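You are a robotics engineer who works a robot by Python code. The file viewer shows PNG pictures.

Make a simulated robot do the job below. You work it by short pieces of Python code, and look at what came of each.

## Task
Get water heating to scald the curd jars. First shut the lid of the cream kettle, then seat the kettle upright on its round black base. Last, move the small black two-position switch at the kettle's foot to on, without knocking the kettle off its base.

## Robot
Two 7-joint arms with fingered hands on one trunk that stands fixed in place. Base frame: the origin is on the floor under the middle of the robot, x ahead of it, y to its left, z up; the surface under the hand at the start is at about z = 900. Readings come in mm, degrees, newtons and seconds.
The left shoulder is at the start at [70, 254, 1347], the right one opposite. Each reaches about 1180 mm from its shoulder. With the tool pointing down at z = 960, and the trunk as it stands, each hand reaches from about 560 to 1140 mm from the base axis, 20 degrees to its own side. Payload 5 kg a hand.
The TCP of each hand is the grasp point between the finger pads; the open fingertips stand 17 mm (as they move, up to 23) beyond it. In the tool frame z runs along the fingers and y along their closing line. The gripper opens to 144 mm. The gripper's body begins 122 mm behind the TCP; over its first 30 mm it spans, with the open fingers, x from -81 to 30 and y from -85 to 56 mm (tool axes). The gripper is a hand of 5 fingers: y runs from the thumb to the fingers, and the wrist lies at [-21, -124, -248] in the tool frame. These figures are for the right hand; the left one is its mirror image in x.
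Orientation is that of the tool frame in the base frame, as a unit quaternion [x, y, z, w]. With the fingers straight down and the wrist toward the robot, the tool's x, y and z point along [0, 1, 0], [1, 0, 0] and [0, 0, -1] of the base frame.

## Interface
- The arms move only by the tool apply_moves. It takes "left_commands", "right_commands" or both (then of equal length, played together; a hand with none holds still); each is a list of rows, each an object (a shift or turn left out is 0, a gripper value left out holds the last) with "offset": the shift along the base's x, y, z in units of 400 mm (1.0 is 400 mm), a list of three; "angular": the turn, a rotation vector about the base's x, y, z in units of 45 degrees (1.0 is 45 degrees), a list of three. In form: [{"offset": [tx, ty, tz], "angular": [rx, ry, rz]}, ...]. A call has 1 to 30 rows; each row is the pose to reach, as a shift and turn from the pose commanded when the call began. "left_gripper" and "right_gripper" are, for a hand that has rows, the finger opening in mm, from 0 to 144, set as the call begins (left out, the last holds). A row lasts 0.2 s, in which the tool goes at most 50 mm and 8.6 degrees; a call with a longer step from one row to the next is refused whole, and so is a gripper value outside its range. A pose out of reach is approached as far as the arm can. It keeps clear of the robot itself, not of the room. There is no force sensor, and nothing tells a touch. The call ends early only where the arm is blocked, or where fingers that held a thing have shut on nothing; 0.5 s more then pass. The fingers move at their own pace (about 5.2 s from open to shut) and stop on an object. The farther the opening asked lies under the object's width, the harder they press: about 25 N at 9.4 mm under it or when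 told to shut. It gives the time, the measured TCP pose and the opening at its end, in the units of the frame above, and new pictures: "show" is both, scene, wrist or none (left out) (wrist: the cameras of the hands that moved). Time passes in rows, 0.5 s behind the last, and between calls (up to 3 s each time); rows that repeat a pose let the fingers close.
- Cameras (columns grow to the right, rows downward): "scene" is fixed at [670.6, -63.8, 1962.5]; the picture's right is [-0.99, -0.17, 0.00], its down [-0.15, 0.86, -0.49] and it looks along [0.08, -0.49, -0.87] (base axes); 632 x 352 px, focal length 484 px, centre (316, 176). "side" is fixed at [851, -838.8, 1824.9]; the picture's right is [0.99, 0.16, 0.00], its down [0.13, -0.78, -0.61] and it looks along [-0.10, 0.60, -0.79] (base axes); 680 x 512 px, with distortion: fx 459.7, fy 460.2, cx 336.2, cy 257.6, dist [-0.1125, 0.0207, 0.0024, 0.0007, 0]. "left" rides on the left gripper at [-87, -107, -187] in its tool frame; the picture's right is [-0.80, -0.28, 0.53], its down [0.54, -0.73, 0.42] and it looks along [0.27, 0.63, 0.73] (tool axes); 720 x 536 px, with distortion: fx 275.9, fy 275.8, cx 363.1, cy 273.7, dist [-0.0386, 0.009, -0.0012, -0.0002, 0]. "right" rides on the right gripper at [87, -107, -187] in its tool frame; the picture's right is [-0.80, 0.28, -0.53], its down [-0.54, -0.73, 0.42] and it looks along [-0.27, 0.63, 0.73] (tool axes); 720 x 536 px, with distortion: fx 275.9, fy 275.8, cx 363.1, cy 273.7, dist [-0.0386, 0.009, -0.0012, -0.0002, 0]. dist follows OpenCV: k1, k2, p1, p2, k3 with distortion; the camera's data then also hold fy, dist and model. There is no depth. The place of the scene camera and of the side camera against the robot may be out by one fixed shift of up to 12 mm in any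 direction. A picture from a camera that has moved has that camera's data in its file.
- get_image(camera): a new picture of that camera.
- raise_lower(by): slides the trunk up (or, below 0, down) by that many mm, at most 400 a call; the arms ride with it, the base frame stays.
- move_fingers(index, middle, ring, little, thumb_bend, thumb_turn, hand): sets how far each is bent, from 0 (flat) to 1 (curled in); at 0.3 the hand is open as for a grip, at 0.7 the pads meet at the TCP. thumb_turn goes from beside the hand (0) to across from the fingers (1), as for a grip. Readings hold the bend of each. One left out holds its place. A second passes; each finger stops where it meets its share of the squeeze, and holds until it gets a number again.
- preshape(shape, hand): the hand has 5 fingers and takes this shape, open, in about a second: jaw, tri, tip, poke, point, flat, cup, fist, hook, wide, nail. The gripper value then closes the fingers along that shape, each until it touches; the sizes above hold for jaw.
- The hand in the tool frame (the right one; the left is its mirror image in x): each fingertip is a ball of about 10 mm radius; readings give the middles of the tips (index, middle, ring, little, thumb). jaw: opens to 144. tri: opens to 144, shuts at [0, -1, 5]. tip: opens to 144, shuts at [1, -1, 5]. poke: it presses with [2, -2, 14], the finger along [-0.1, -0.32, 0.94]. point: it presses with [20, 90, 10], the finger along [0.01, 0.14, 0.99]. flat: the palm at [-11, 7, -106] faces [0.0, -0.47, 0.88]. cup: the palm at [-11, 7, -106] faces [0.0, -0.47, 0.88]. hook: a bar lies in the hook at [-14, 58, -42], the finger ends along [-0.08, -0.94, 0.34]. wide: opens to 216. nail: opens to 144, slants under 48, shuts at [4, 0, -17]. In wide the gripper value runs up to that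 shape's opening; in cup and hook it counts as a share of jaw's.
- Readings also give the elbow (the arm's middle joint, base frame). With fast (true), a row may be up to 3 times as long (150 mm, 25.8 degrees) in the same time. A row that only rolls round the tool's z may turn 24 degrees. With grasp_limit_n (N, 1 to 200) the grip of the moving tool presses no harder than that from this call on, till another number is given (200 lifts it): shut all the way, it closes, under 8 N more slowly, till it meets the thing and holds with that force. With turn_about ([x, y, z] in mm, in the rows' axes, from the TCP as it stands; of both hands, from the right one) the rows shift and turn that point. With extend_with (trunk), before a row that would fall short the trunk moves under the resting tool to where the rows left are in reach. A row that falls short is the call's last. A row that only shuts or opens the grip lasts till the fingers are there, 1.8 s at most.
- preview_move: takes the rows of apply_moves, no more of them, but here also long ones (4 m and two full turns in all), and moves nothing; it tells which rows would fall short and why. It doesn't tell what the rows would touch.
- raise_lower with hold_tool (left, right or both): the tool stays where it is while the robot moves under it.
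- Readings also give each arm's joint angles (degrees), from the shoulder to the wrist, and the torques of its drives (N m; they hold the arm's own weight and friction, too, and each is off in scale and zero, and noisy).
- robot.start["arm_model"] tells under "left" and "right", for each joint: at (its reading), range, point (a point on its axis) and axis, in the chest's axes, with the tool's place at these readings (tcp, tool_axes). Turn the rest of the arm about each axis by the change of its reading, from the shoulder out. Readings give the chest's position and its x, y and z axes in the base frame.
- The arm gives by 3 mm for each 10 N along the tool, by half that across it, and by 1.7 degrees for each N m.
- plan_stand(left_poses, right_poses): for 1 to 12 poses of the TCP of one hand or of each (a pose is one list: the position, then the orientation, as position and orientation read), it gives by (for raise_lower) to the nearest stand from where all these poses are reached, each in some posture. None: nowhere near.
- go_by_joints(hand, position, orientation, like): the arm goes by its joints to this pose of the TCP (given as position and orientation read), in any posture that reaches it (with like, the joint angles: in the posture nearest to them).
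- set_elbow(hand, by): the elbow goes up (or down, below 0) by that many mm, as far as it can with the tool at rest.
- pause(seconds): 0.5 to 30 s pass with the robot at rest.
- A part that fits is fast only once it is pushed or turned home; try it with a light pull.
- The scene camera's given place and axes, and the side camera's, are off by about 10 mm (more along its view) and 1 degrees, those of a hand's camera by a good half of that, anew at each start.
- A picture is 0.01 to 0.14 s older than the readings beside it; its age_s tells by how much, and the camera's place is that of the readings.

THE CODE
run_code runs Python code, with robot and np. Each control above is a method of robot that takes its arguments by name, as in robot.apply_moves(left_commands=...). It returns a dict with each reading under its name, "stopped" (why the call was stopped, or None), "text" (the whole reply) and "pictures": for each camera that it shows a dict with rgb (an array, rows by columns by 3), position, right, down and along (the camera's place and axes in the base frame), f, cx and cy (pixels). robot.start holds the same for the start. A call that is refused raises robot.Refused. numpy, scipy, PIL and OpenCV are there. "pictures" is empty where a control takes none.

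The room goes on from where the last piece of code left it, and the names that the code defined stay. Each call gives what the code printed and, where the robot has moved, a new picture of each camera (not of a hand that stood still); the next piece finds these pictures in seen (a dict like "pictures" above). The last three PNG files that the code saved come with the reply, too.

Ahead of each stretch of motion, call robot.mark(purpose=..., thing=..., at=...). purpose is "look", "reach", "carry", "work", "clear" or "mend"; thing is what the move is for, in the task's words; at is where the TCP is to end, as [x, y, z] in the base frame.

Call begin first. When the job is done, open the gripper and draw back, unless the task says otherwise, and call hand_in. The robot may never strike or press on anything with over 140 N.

Request:
begin()

```text
The code runs in /workdir/runs/start0.
clock: 0.0
left_position: [855.1, -11.8, 1341.4]
left_orientation: [0.707, 0.707, 0.0, -0.001]
left_gripper_width: 143.5
left_shape: jaw
left_bend: [0.3, 0.3, 0.3, 0.3, 0.3, 0.97]
left_fingertips: [[-9.5, 81.1, 5.6], [15.6, 81.8, 6.4], [38.9, 82.1, 0.3], [61.0, 79.7, -26.4], [0.3, -82.7, 2.7]]
left_joint angles: [75.6, -3.3, -27.1, 78.9, 15.6, -114.4, 30.3]
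left_joint torques: [49.33, -2.2, 9.14, 6.7, -1.28, 1.29, 0.5]
left_elbow: [527.4, 209.7, 1257.7]
right_position: [438.4, -539.4, 1314.6]
right_orientation: [0.707, 0.707, -0.001, -0.002]
right_gripper_width: 143.5
right_shape: jaw
right_bend: [0.3, 0.3, 0.3, 0.3, 0.3, 0.97]
right_fingertips: [[8.2, 81.1, 5.3], [-15.8, 81.9, 6.4], [-39.4, 83.9, -0.3], [-60.8, 80.4, -25.6], [-0.2, -82.7, 3.4]]
right_joint angles: [45.7, 131.5, -33.5, 130.2, 114.3, -50.1, 15.4]
right_joint torques: [0.93, 19.21, 14.21, -10.11, -0.4, 2.05, -0.14]
right_elbow: [-122.5, -617.5, 1576.0]
trunk travel left (down, up): [-444.0, 496.0]
chest position: [5.3, -3.1, 1346.8]
chest axes: [[1.0, -0.0002, -0.0043], [0.0002, 1.0, 0.0026], [0.0043, -0.0026, 1.0]]
at 0 s; pictures: scene, right, left, side
```

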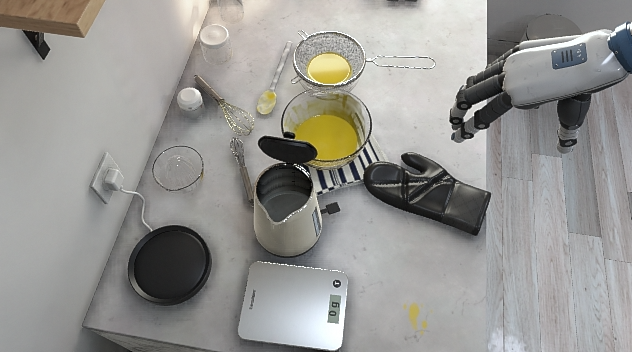

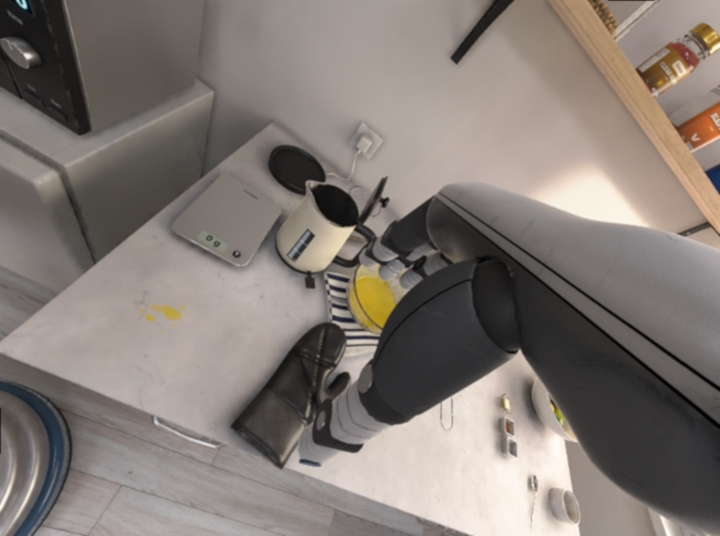

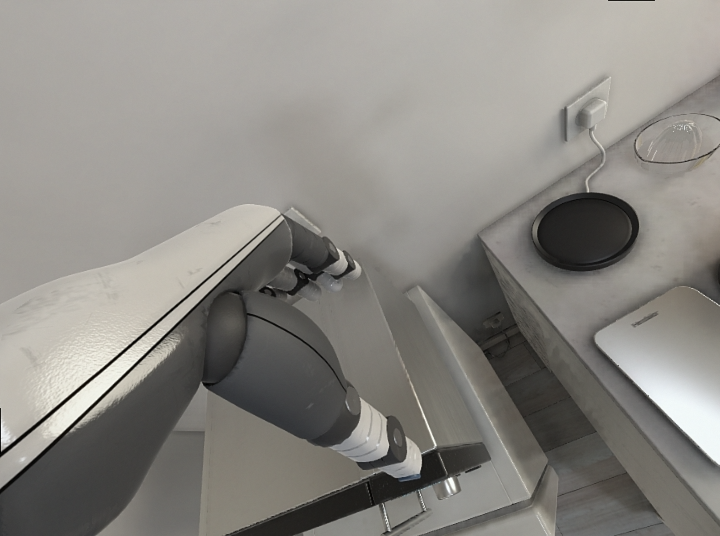

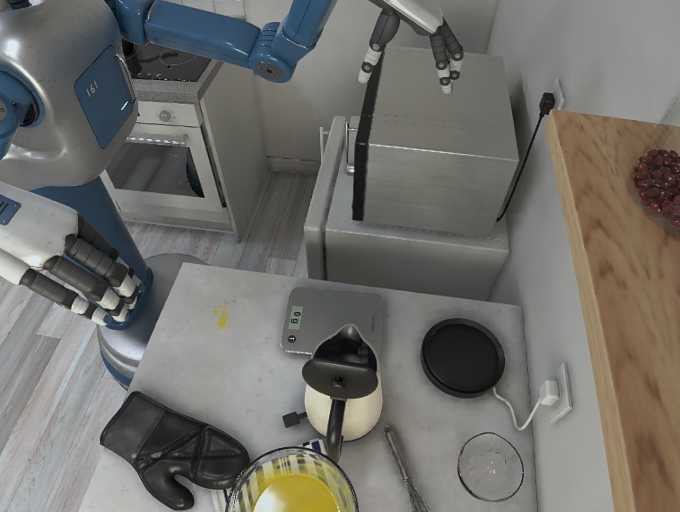

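```python
import cv2, json
from PIL import Image
print(robot.start.keys())
P0=robot.start['pictures']
for k,v in P0.items():
    print(k,{a:(b if a!='rgb' else b.shape) for a,b in v.items()})
print(robot.start['arm_model'])
def crop(p,box,s,name):
    im=Image.fromarray(p['rgb']).crop(box); im=im.resize((int(im.width*s),int(im.height*s)),Image.BICUBIC); im.save(name)
crop(P0['scene'],(220,110,380,280),6,'a.png')
crop(P0['side'],(260,300,420,490),6,'b.png')
crop(P0['right'],(250,130,420,310),6,'c.png')
```

```text
dict_keys(['stopped', 'text', 'clock', 'left_position', 'left_orientation', 'left_gripper_width', 'left_shape', 'left_bend', 'left_fingertips', 'left_joint angles', 'left_joint torques', 'left_elbow', 'right_position', 'right_orientation', 'right_gripper_width', 'right_shape', 'right_bend', 'right_fingertips', 'right_joint angles', 'right_joint torques', 'right_elbow', 'trunk travel left (down, up)', 'chest position', 'chest axes', 'pictures', 'arm_model'])
scene {'position': array([ 670.6,  -63.8, 1962.5]), 'right': array([-0.9854, -0.17  ,  0.    ]), 'down': array([-0.1479,  0.8574, -0.493 ]), 'along': array([ 0.0838, -0.4858, -0.87  ]), 'f': 483.6, 'cx': 316.0, 'cy': 176.0, 'age_s': 0.013, 'rgb': (352, 632, 3)}
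right {'position': array([ 331.5, -453. , 1502.6]), 'right': array([ 0.285 , -0.7962,  0.5336]), 'down': array([-0.7264, -0.5426, -0.4218]), 'along': array([ 0.6253, -0.2674, -0.7331]), 'f': 275.9, 'cx': 363.1, 'cy': 273.7, 'fy': 275.8, 'dist': array([-0.0386,  0.009 , -0.0012, -0.0002,  0.    ]), 'model': 'radial', 'age_s': 0.016, 'rgb': (536, 720, 3)}
left {'position': array([ 747.7, -100.4, 1529.8]), 'right': array([-0.2832, -0.7965, -0.5342]), 'down': array([-0.7274,  0.5414, -0.4217]), 'along': array([ 0.625 ,  0.2691, -0.7327]), 'f': 275.9, 'cx': 363.1, 'cy': 273.7, 'fy': 275.8, 'dist': array([-0.0386,  0.009 , -0.0012, -0.0002,  0.    ]), 'model': 'radial', 'age_s': 0.031, 'rgb': (536, 720, 3)}
side {'position': array([ 851. , -838.8, 1824.9]), 'right': array([0.987 , 0.1609, 0.    ]), 'down': array([ 0.1272, -0.7805, -0.6121]), 'along': array([-0.0985,  0.6041, -0.7908]), 'f': 459.7, 'cx': 336.2, 'cy': 257.6, 'fy': 460.2, 'dist': array([-0.1125,  0.0207,  0.0024,  0.0007,  0.    ]), 'model': 'radial', 'age_s': 0.028, 'rgb': (512, 680, 3)}
{'left': {'at': [75.6, -3.3, -27.13, 78.95, 15.56, -114.39, 30.28], 'range': [[-66.0, 170.0], [-23.0, 147.0], [-147.0, 147.0], [2.0, 144.0], [-164.0, 164.0], [-115.0, 115.0], [-172.0, 172.0]], 'point': [[64.2, 175.2, 0.3], [64.2, 257.2, 0.0], [200.1, 249.0, -34.2], [524.0, 214.0, -83.5], [607.8, 152.1, 13.8], [717.7, 18.2, 251.1], [751.1, 18.0, 207.4]], 'axis': [[0.0, -1.0, 0.0026], [0.2445, 0.0025, 0.9696], [-0.968, 0.0583, 0.244], [-0.1613, -0.8896, -0.4273], [-0.3741, 0.4558, -0.8076], [-0.4003, -0.8649, -0.3027], [-0.6074, 0.0031, 0.7944]], 'slides': [False, False, False, False, False, False, False], 'tcp': [843.8, -4.1, 3.8], 'tool_axes': [[-0.0003, 1.0, -0.0041], [1.0, 0.0003, 0.007], [0.007, -0.0041, -1.0]]}, 'right': {'at':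 [45.69, 131.55, -33.5, 130.24, 114.34, -50.12, 15.41], 'range': [[-66.0, 170.0], [-23.0, 147.0], [-147.0, 147.0], [2.0, 144.0], [-164.0, 164.0], [-115.0, 115.0], [-172.0, 172.0]], 'point': [[64.2, -168.2, 1.2], [64.2, -250.2, 1.4], [-2.7, -355.1, 66.4], [-128.0, -612.7, 229.1], [14.2, -612.9, 240.3], [301.2, -553.0, 222.6], [334.6, -553.1, 178.9]], 'axis': [[0.0, -1.0, 0.0026], [-0.6954, -0.0019, -0.7186], [-0.4766, -0.7472, 0.4632], [-0.0647, 0.5552, 0.8292], [0.9771, 0.204, -0.0603], [0.2113, -0.9635, 0.1646], [0.6077, -0.0024, -0.7942]], 'slides': [False, False, False, False, False, False, False], 'tcp': [427.3, -532.4, -24.8], 'tool_axes': [[-0.0003, 1.0, -0.0032], [1.0, 0.0003, 0.0074], [0.0074, -0.0032, -1.0]]}}
at 0 s; pictures: a.png, b.png, c.png
```

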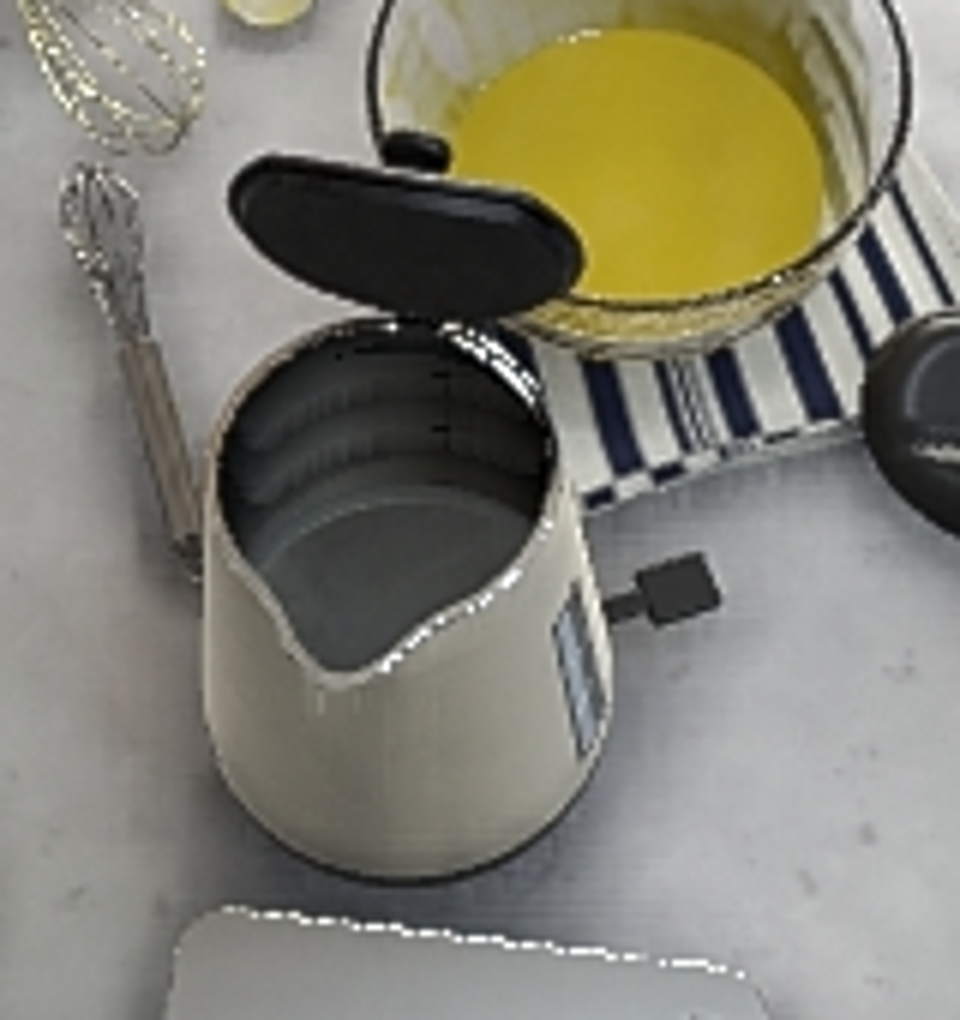

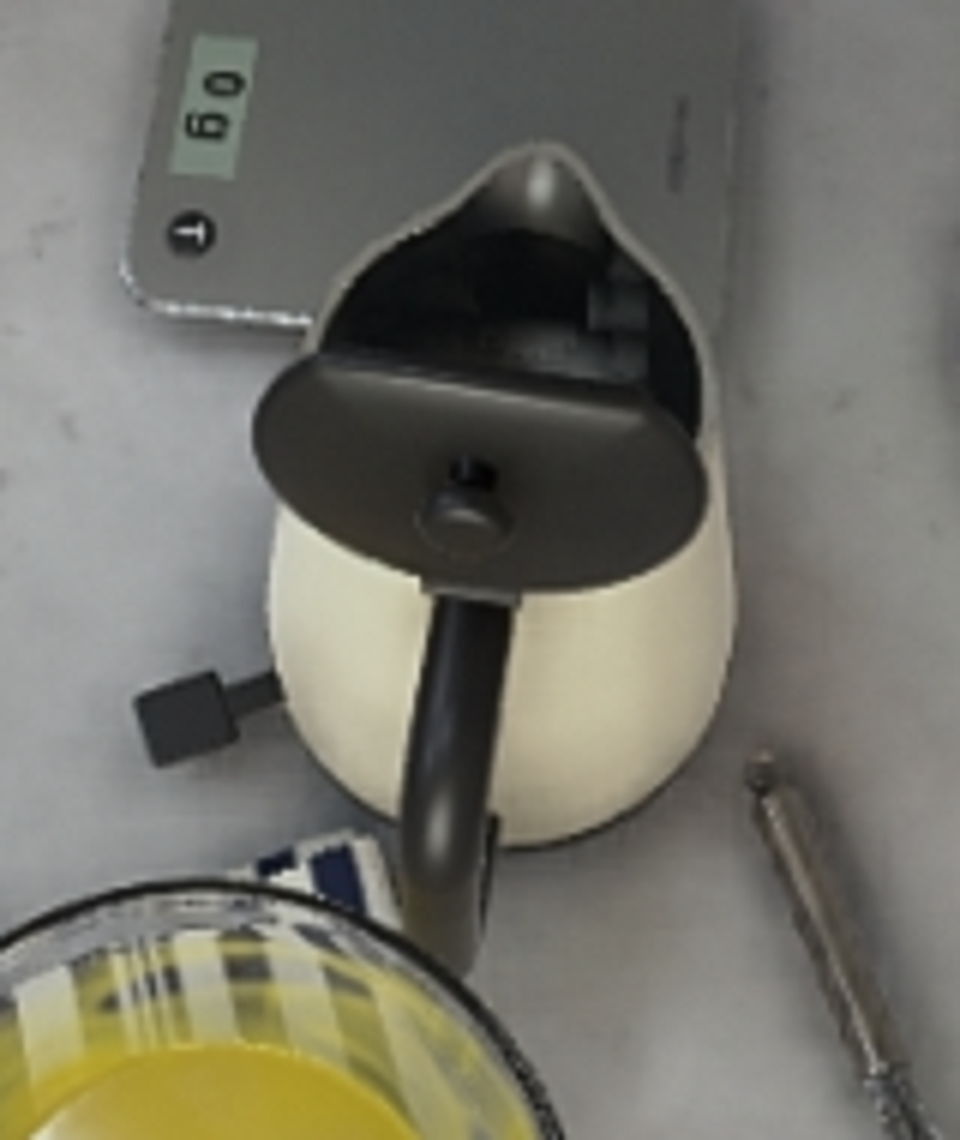

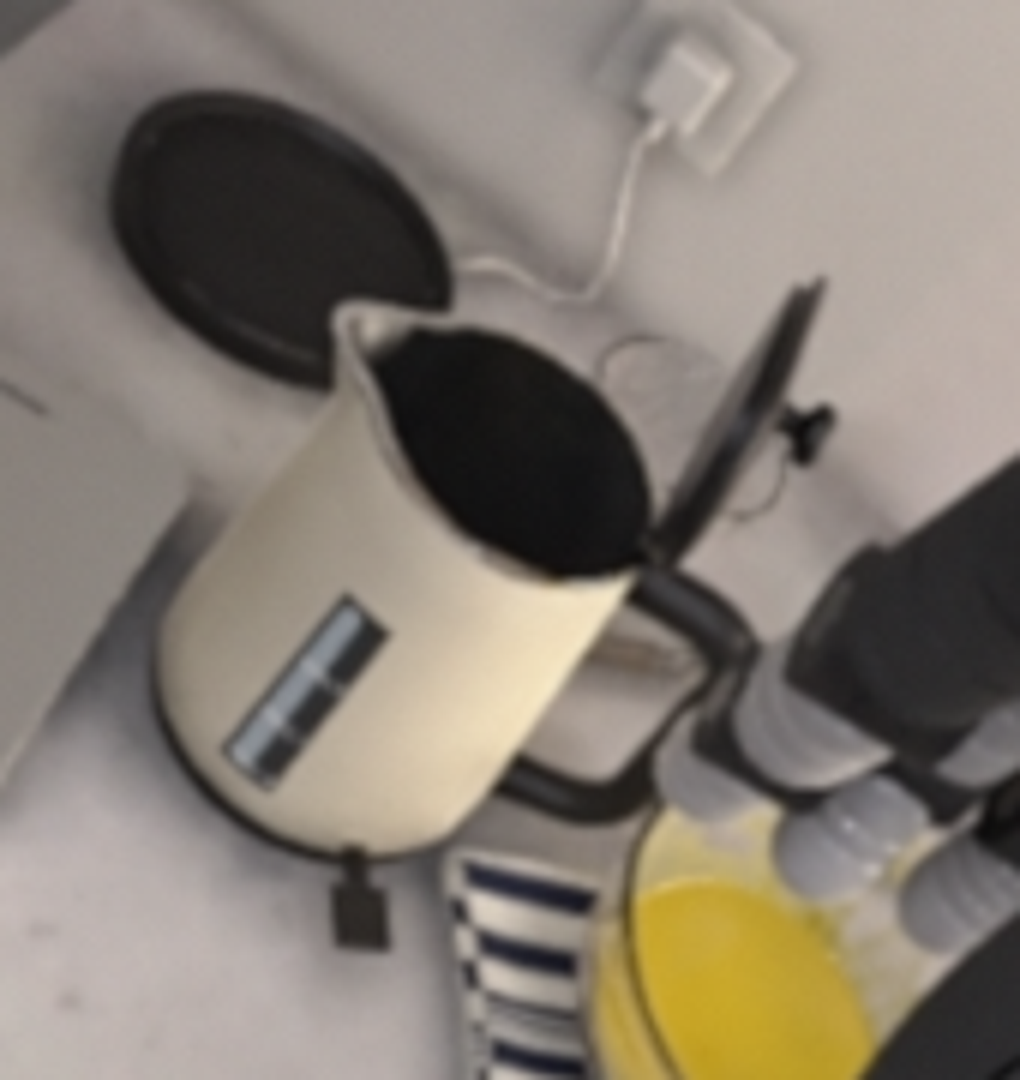

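```python
from scipy.spatial.transform import Rotation as Rot
from scipy.optimize import least_squares
np.set_printoptions(precision=1,suppress=True,linewidth=150)
def KD(p):
    K=np.array([[p['f'],0,p['cx']],[0,p.get('fy',p['f']),p['cy']],[0,0,1.]]); D=np.array(p.get('dist',np.zeros(5)),float); return K,D
def RM(p): return np.array([p['right'],p['down'],p['along']],float)
def ray(p,uv):
    K,D=KD(p)
    n=cv2.undistortPointsIter(np.array([[uv]],float),K,D,None,None,(3,50,1e-9))[0,0]
    d=RM(p).T@np.array([n[0],n[1],1]); return np.array(p['position'],float),d/np.linalg.norm(d)
def proj(p,X):
    K,D=KD(p); X=np.atleast_2d(np.array(X,float))
    c=(X-p['position'])@RM(p).T
    return cv2.projectPoints(c.reshape(-1,1,3),np.zeros(3),np.zeros(3),K,D)[0].reshape(-1,2)
def onz(p,uv,z):
    o,d=ray(p,uv); return o+d*(z-o[2])/d[2]
def tri(obs):
    A=np.zeros((3,3));b=np.zeros(3);rs=[]
    for p,uv in obs:
        o,d=ray(p,uv);M=np.eye(3)-np.outer(d,d);A+=M;b+=M@o;rs.append((o,M))
    X=np.linalg.solve(A,b); return X,np.array([np.linalg.norm(M@(X-o)) for o,M in rs])
sc,sd,rc,lc=P0['scene'],P0['side'],P0['right'],P0['left']
A=lambda u,v:(220+u/6-.5,110+v/6-.5)
B=lambda u,v:(260+u/6-.5,300+v/6-.5)
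C=lambda u,v:(250+u/6-.5,130+v/6-.5)
print('spout',tri([(sc,A(335,682)),(sd,B(542,145)),(rc,C(340,308))]))
print('switch',tri([(sc,A(678,587)),(sd,B(186,718)),(rc,C(360,915))]))
print('knob',tri([(sc,A(415,150)),(sd,B(465,520)),(rc,C(815,435))]))
print('hinge',tri([(sc,A(415,320)),(sd,B(472,595)),(rc,C(655,555))]))
print('T',tri([(sc,(337,283.5)),(sd,B(191,233)),(rc,(236,253))]))
print('base',tri([(sc,(169,264)),(sd,(462,357)),(rc,(297,168)),(lc,(585,230))]))
print('corner',tri([(sc,(82,323)),(sd,(522,306)),(rc,(274,122)),(lc,(478,234))]))
print('corner2',tri([(sd,(183,263)),(rc,(-2,346))]))
crop(sc,(60,130,280,352),4.5,'a.png')
crop(sd,(400,290,600,512),4.5,'b.png')
crop(lc,(460,60,720,360),3.5,'c.png')
```

```text
spout (array([ 809.6, -419.5, 1094.2]), array([11.1,  5.6, 14.5]))
switch (array([ 713.9, -555.9,  918.4]), array([11.9,  3.7, 14.6]))
knob (array([ 811.8, -574.5, 1174.8]), array([10.7,  4.7, 13.2]))
hinge (array([ 812.1, -561.7, 1088.1]), array([11.2,  4.3, 13. ]))
T (array([ 675.2, -377.4,  915.7]), array([10.2,  4.6, 13.8]))
base (array([1046.4, -359.5,  911.4]), array([15.4,  8. , 20.7, 14.6]))
corner (array([1195.8, -199.8,  891.8]), array([19.4,  5.2, 19.1, 11. ]))
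corner2 (array([ 341.6, -190.9,  878.6]), array([6., 6.]))
at 0 s; pictures: a.png, b.png, c.png
```

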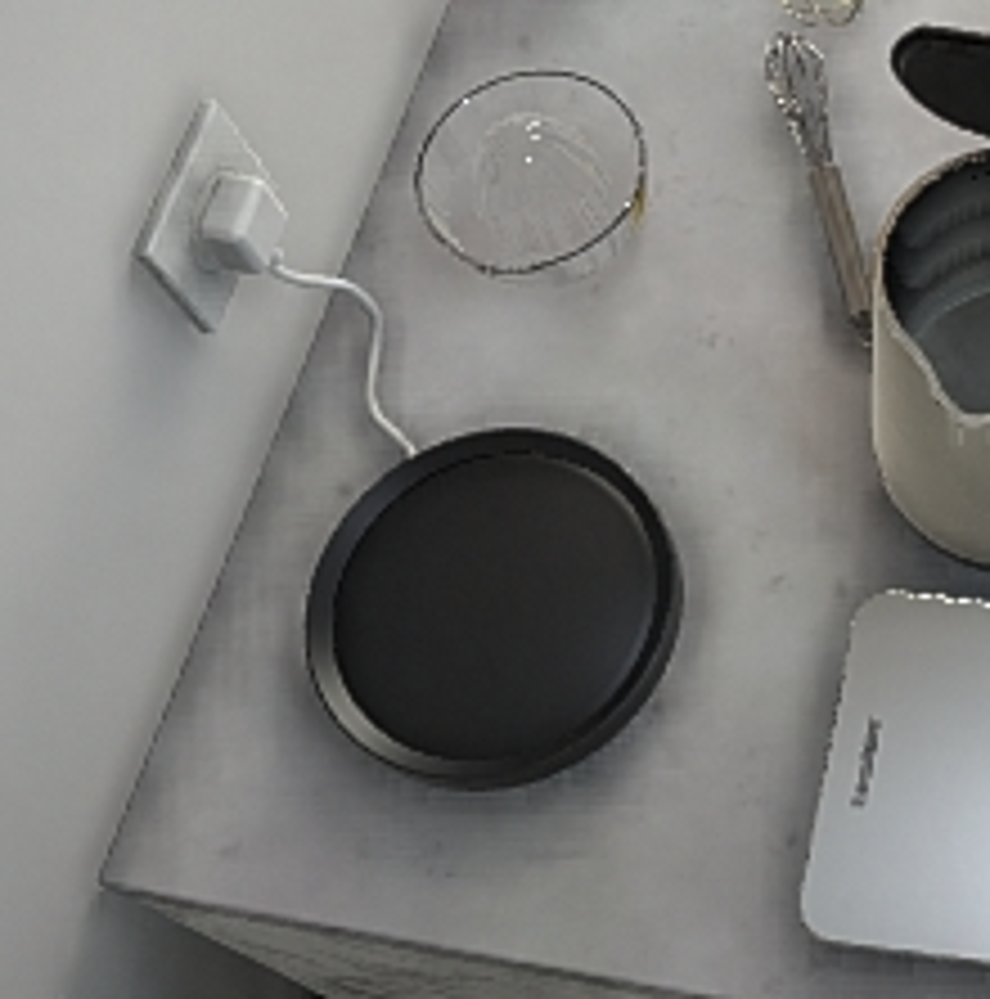

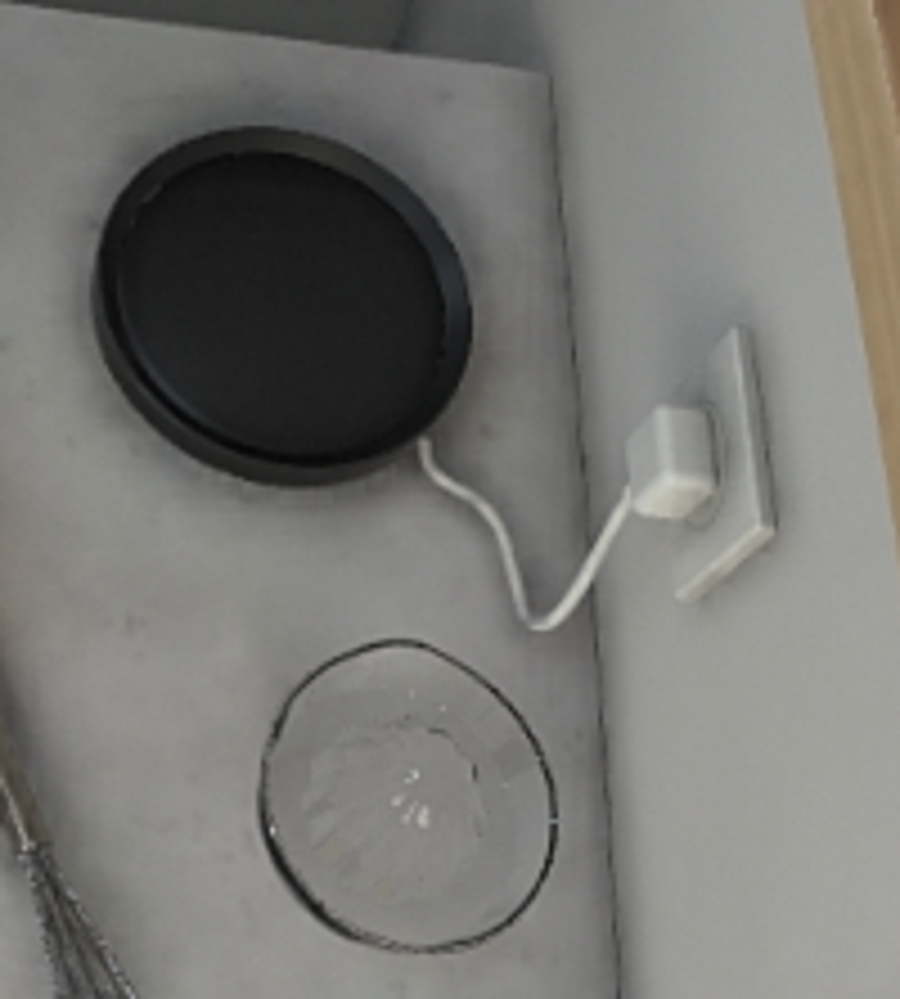

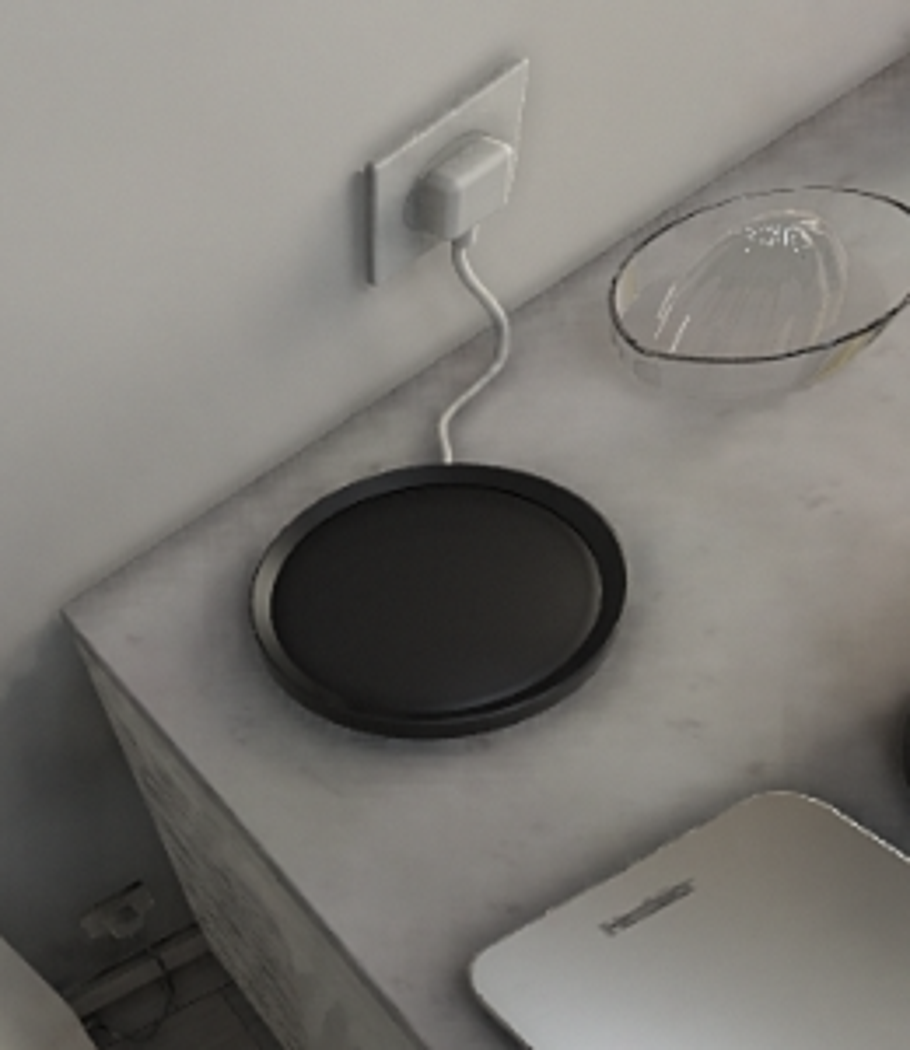

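```python
from PIL import ImageDraw
def pose(r,h): return np.array(r[h+'_position'],float),Rot.from_quat(r[h+'_orientation'])
def tips(r,h):
    p,R=pose(r,h); return p+R.apply(np.array(r[h+'_fingertips']))
def crop(p,box,s,name,pts=None,lines=None,gain=1.0,gamma=1.0):
    a=p['rgb']
    if gamma!=1.0 or gain!=1.0: a=np.clip(255*gain*(a/255.)**gamma,0,255).astype(np.uint8)
    im=Image.fromarray(a).crop(box); im=im.resize((int(im.width*s),int(im.height*s)),Image.BICUBIC)
    d=ImageDraw.Draw(im)
    f=lambda X:(proj(p,X)+.5-np.array(box[:2]))*s
    if pts is not None:
        for u,v in f(pts): d.ellipse((u-3,v-3,u+3,v+3),outline=(255,0,0),width=2)
    if lines is not None:
        for L in lines: d.line([tuple(x) for x in f(L)],fill=(0,255,0),width=1)
    if name: im.save(name)
    return im
S=robot.start
crop(sc,(430,40,610,170),6,'a.png',tips(S,'right'))
crop(sd,(20,220,170,340),7,'b.png',tips(S,'right'))
crop(sd,(340,0,490,110),7,'c.png',tips(S,'left'))
print(tips(S,'right'),tips(S,'left'))
```

```text
[[ 519.5 -531.2 1309. ]
 [ 520.3 -555.2 1307.8]
 [ 522.3 -578.8 1314.5]
 [ 518.9 -600.2 1339.8]
 [ 355.7 -539.6 1311.6]] [[ 936.2  -21.3 1335.7]
 [ 936.9    3.8 1334.9]
 [ 937.2   27.1 1341. ]
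 [ 934.8   49.2 1367.8]
 [ 772.4  -11.5 1338.8]]
at 0 s; pictures: a.png, b.png, c.png
```

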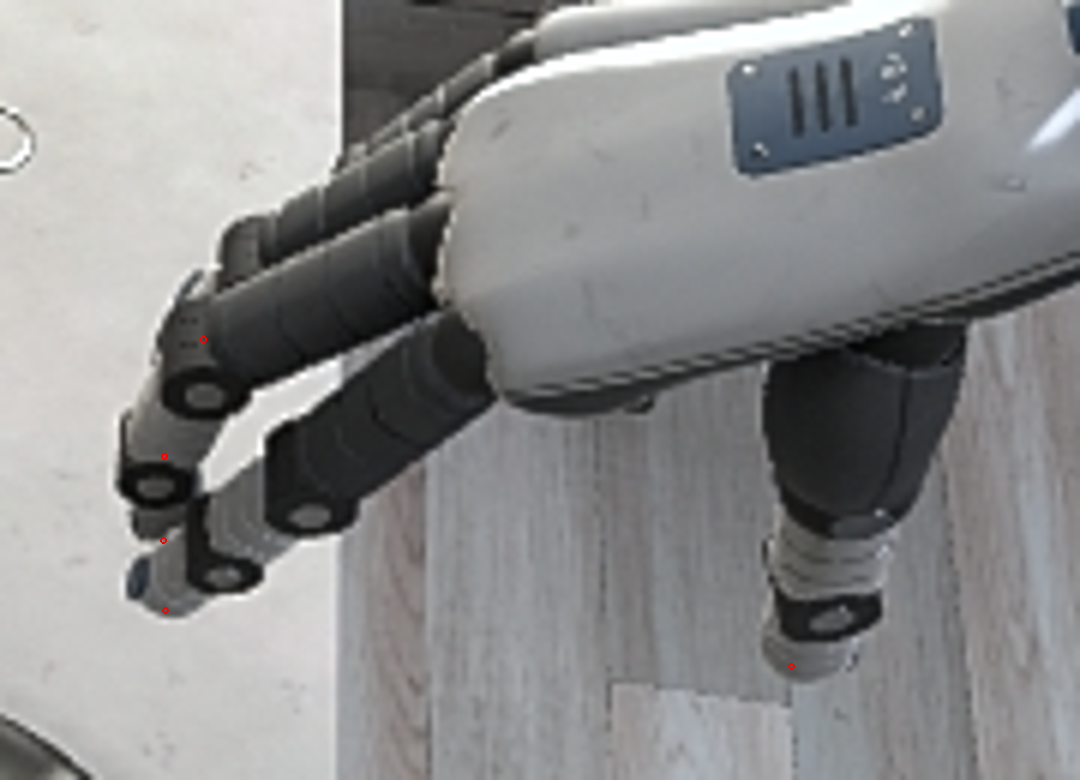

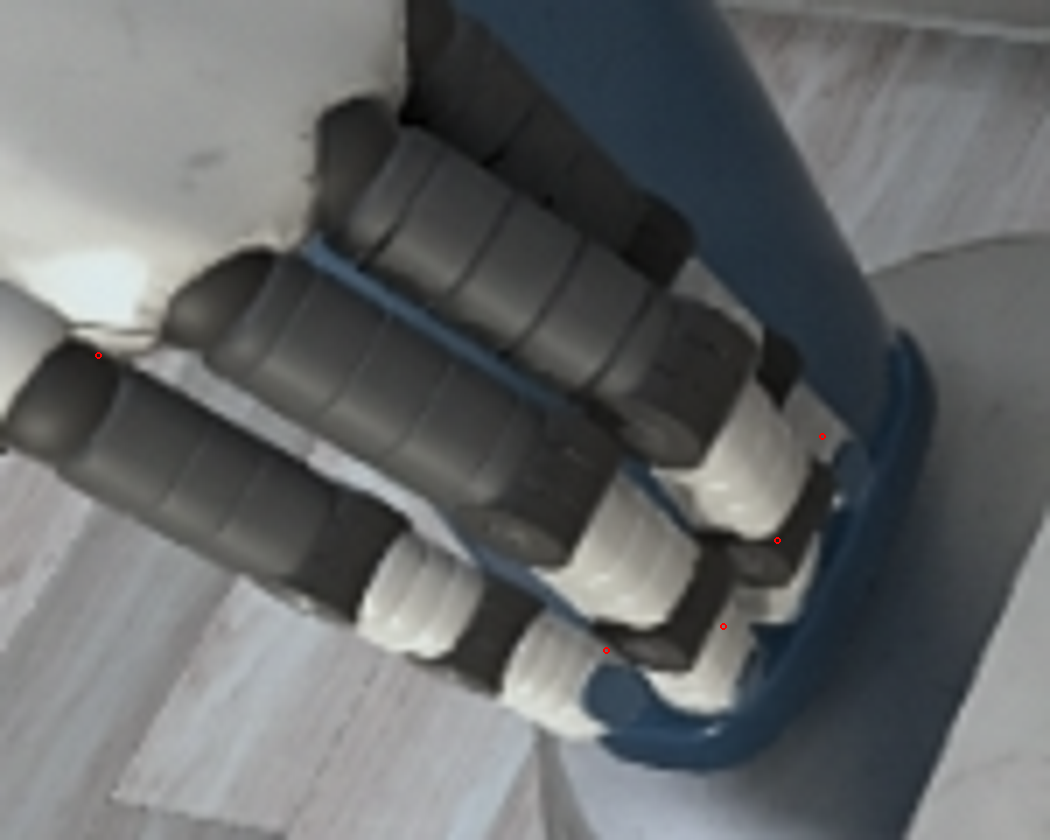

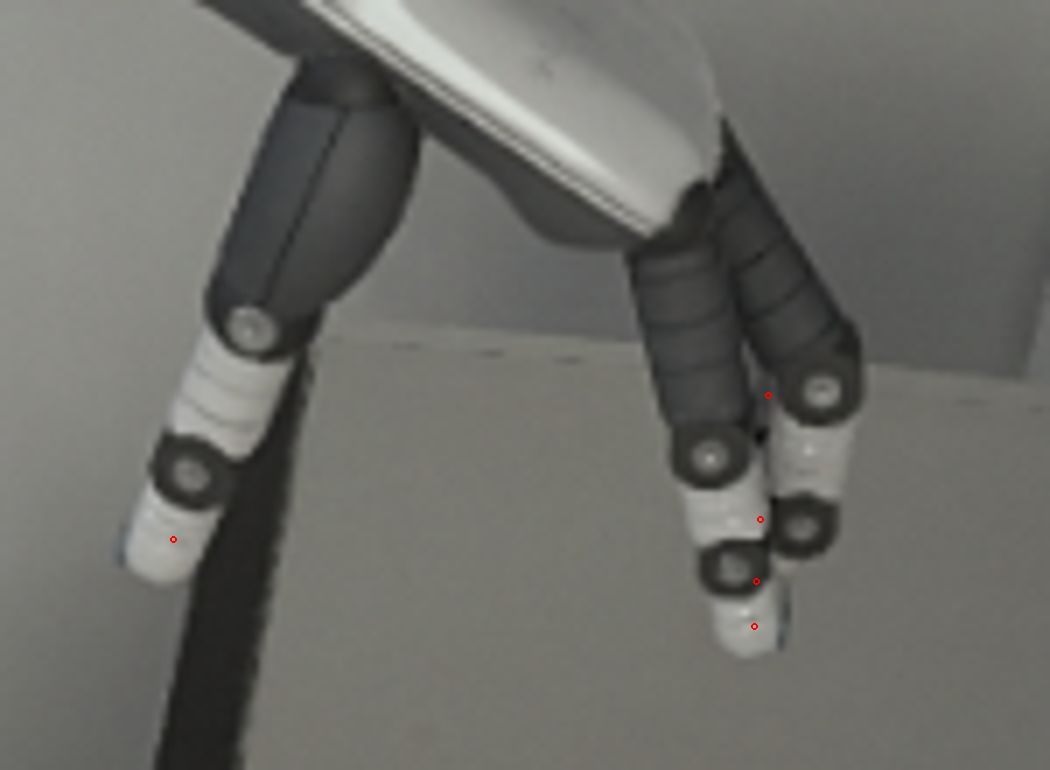

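```python
crop(rc,(130,160,430,480),3.5,'a.png',tips(S,'right'))
crop(lc,(280,230,480,500),4,'b.png',tips(S,'left'))
crop(rc,(250,90,420,220),6,'c.png')
```

```text
at 0 s; pictures: a.png, b.png, c.png
```

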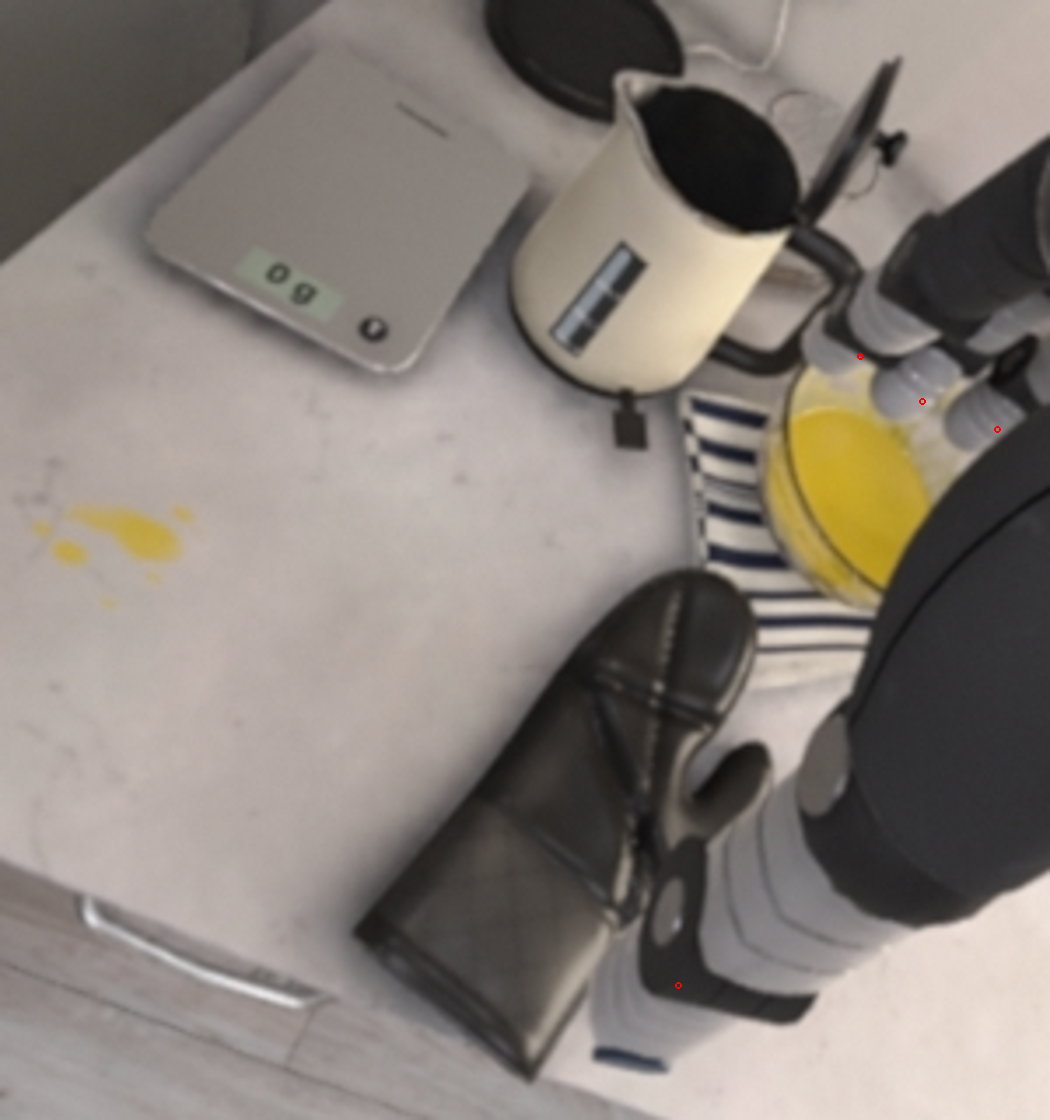

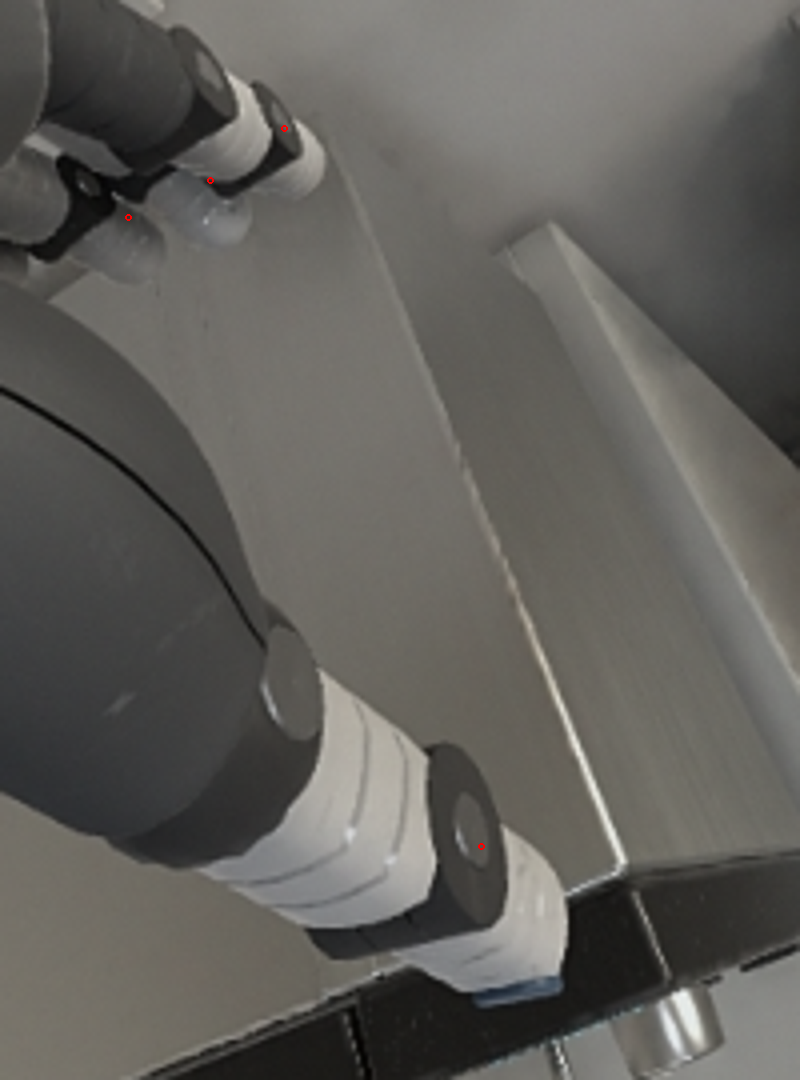

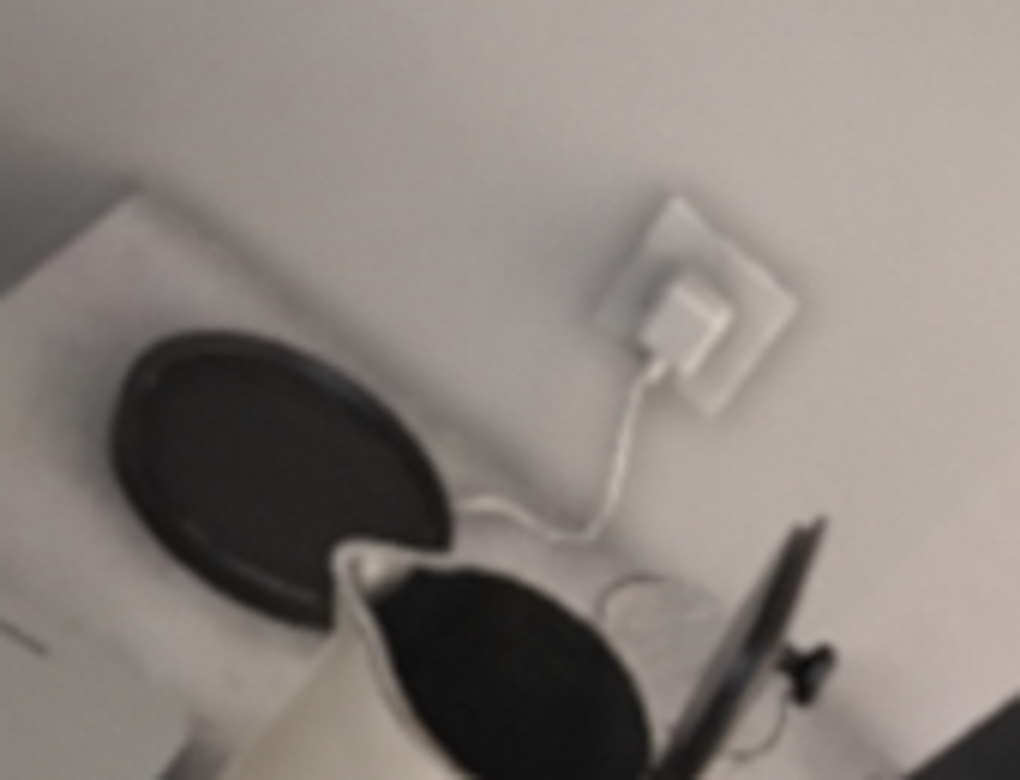

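```python
crop(sc,(230,150,500,352),4,'a.png')
crop(sd,(90,250,400,470),3.5,'b.png')
crop(rc,(400,0,720,536),2,'c.png')
```

```text
at 0 s; pictures: a.png, b.png, c.png
```

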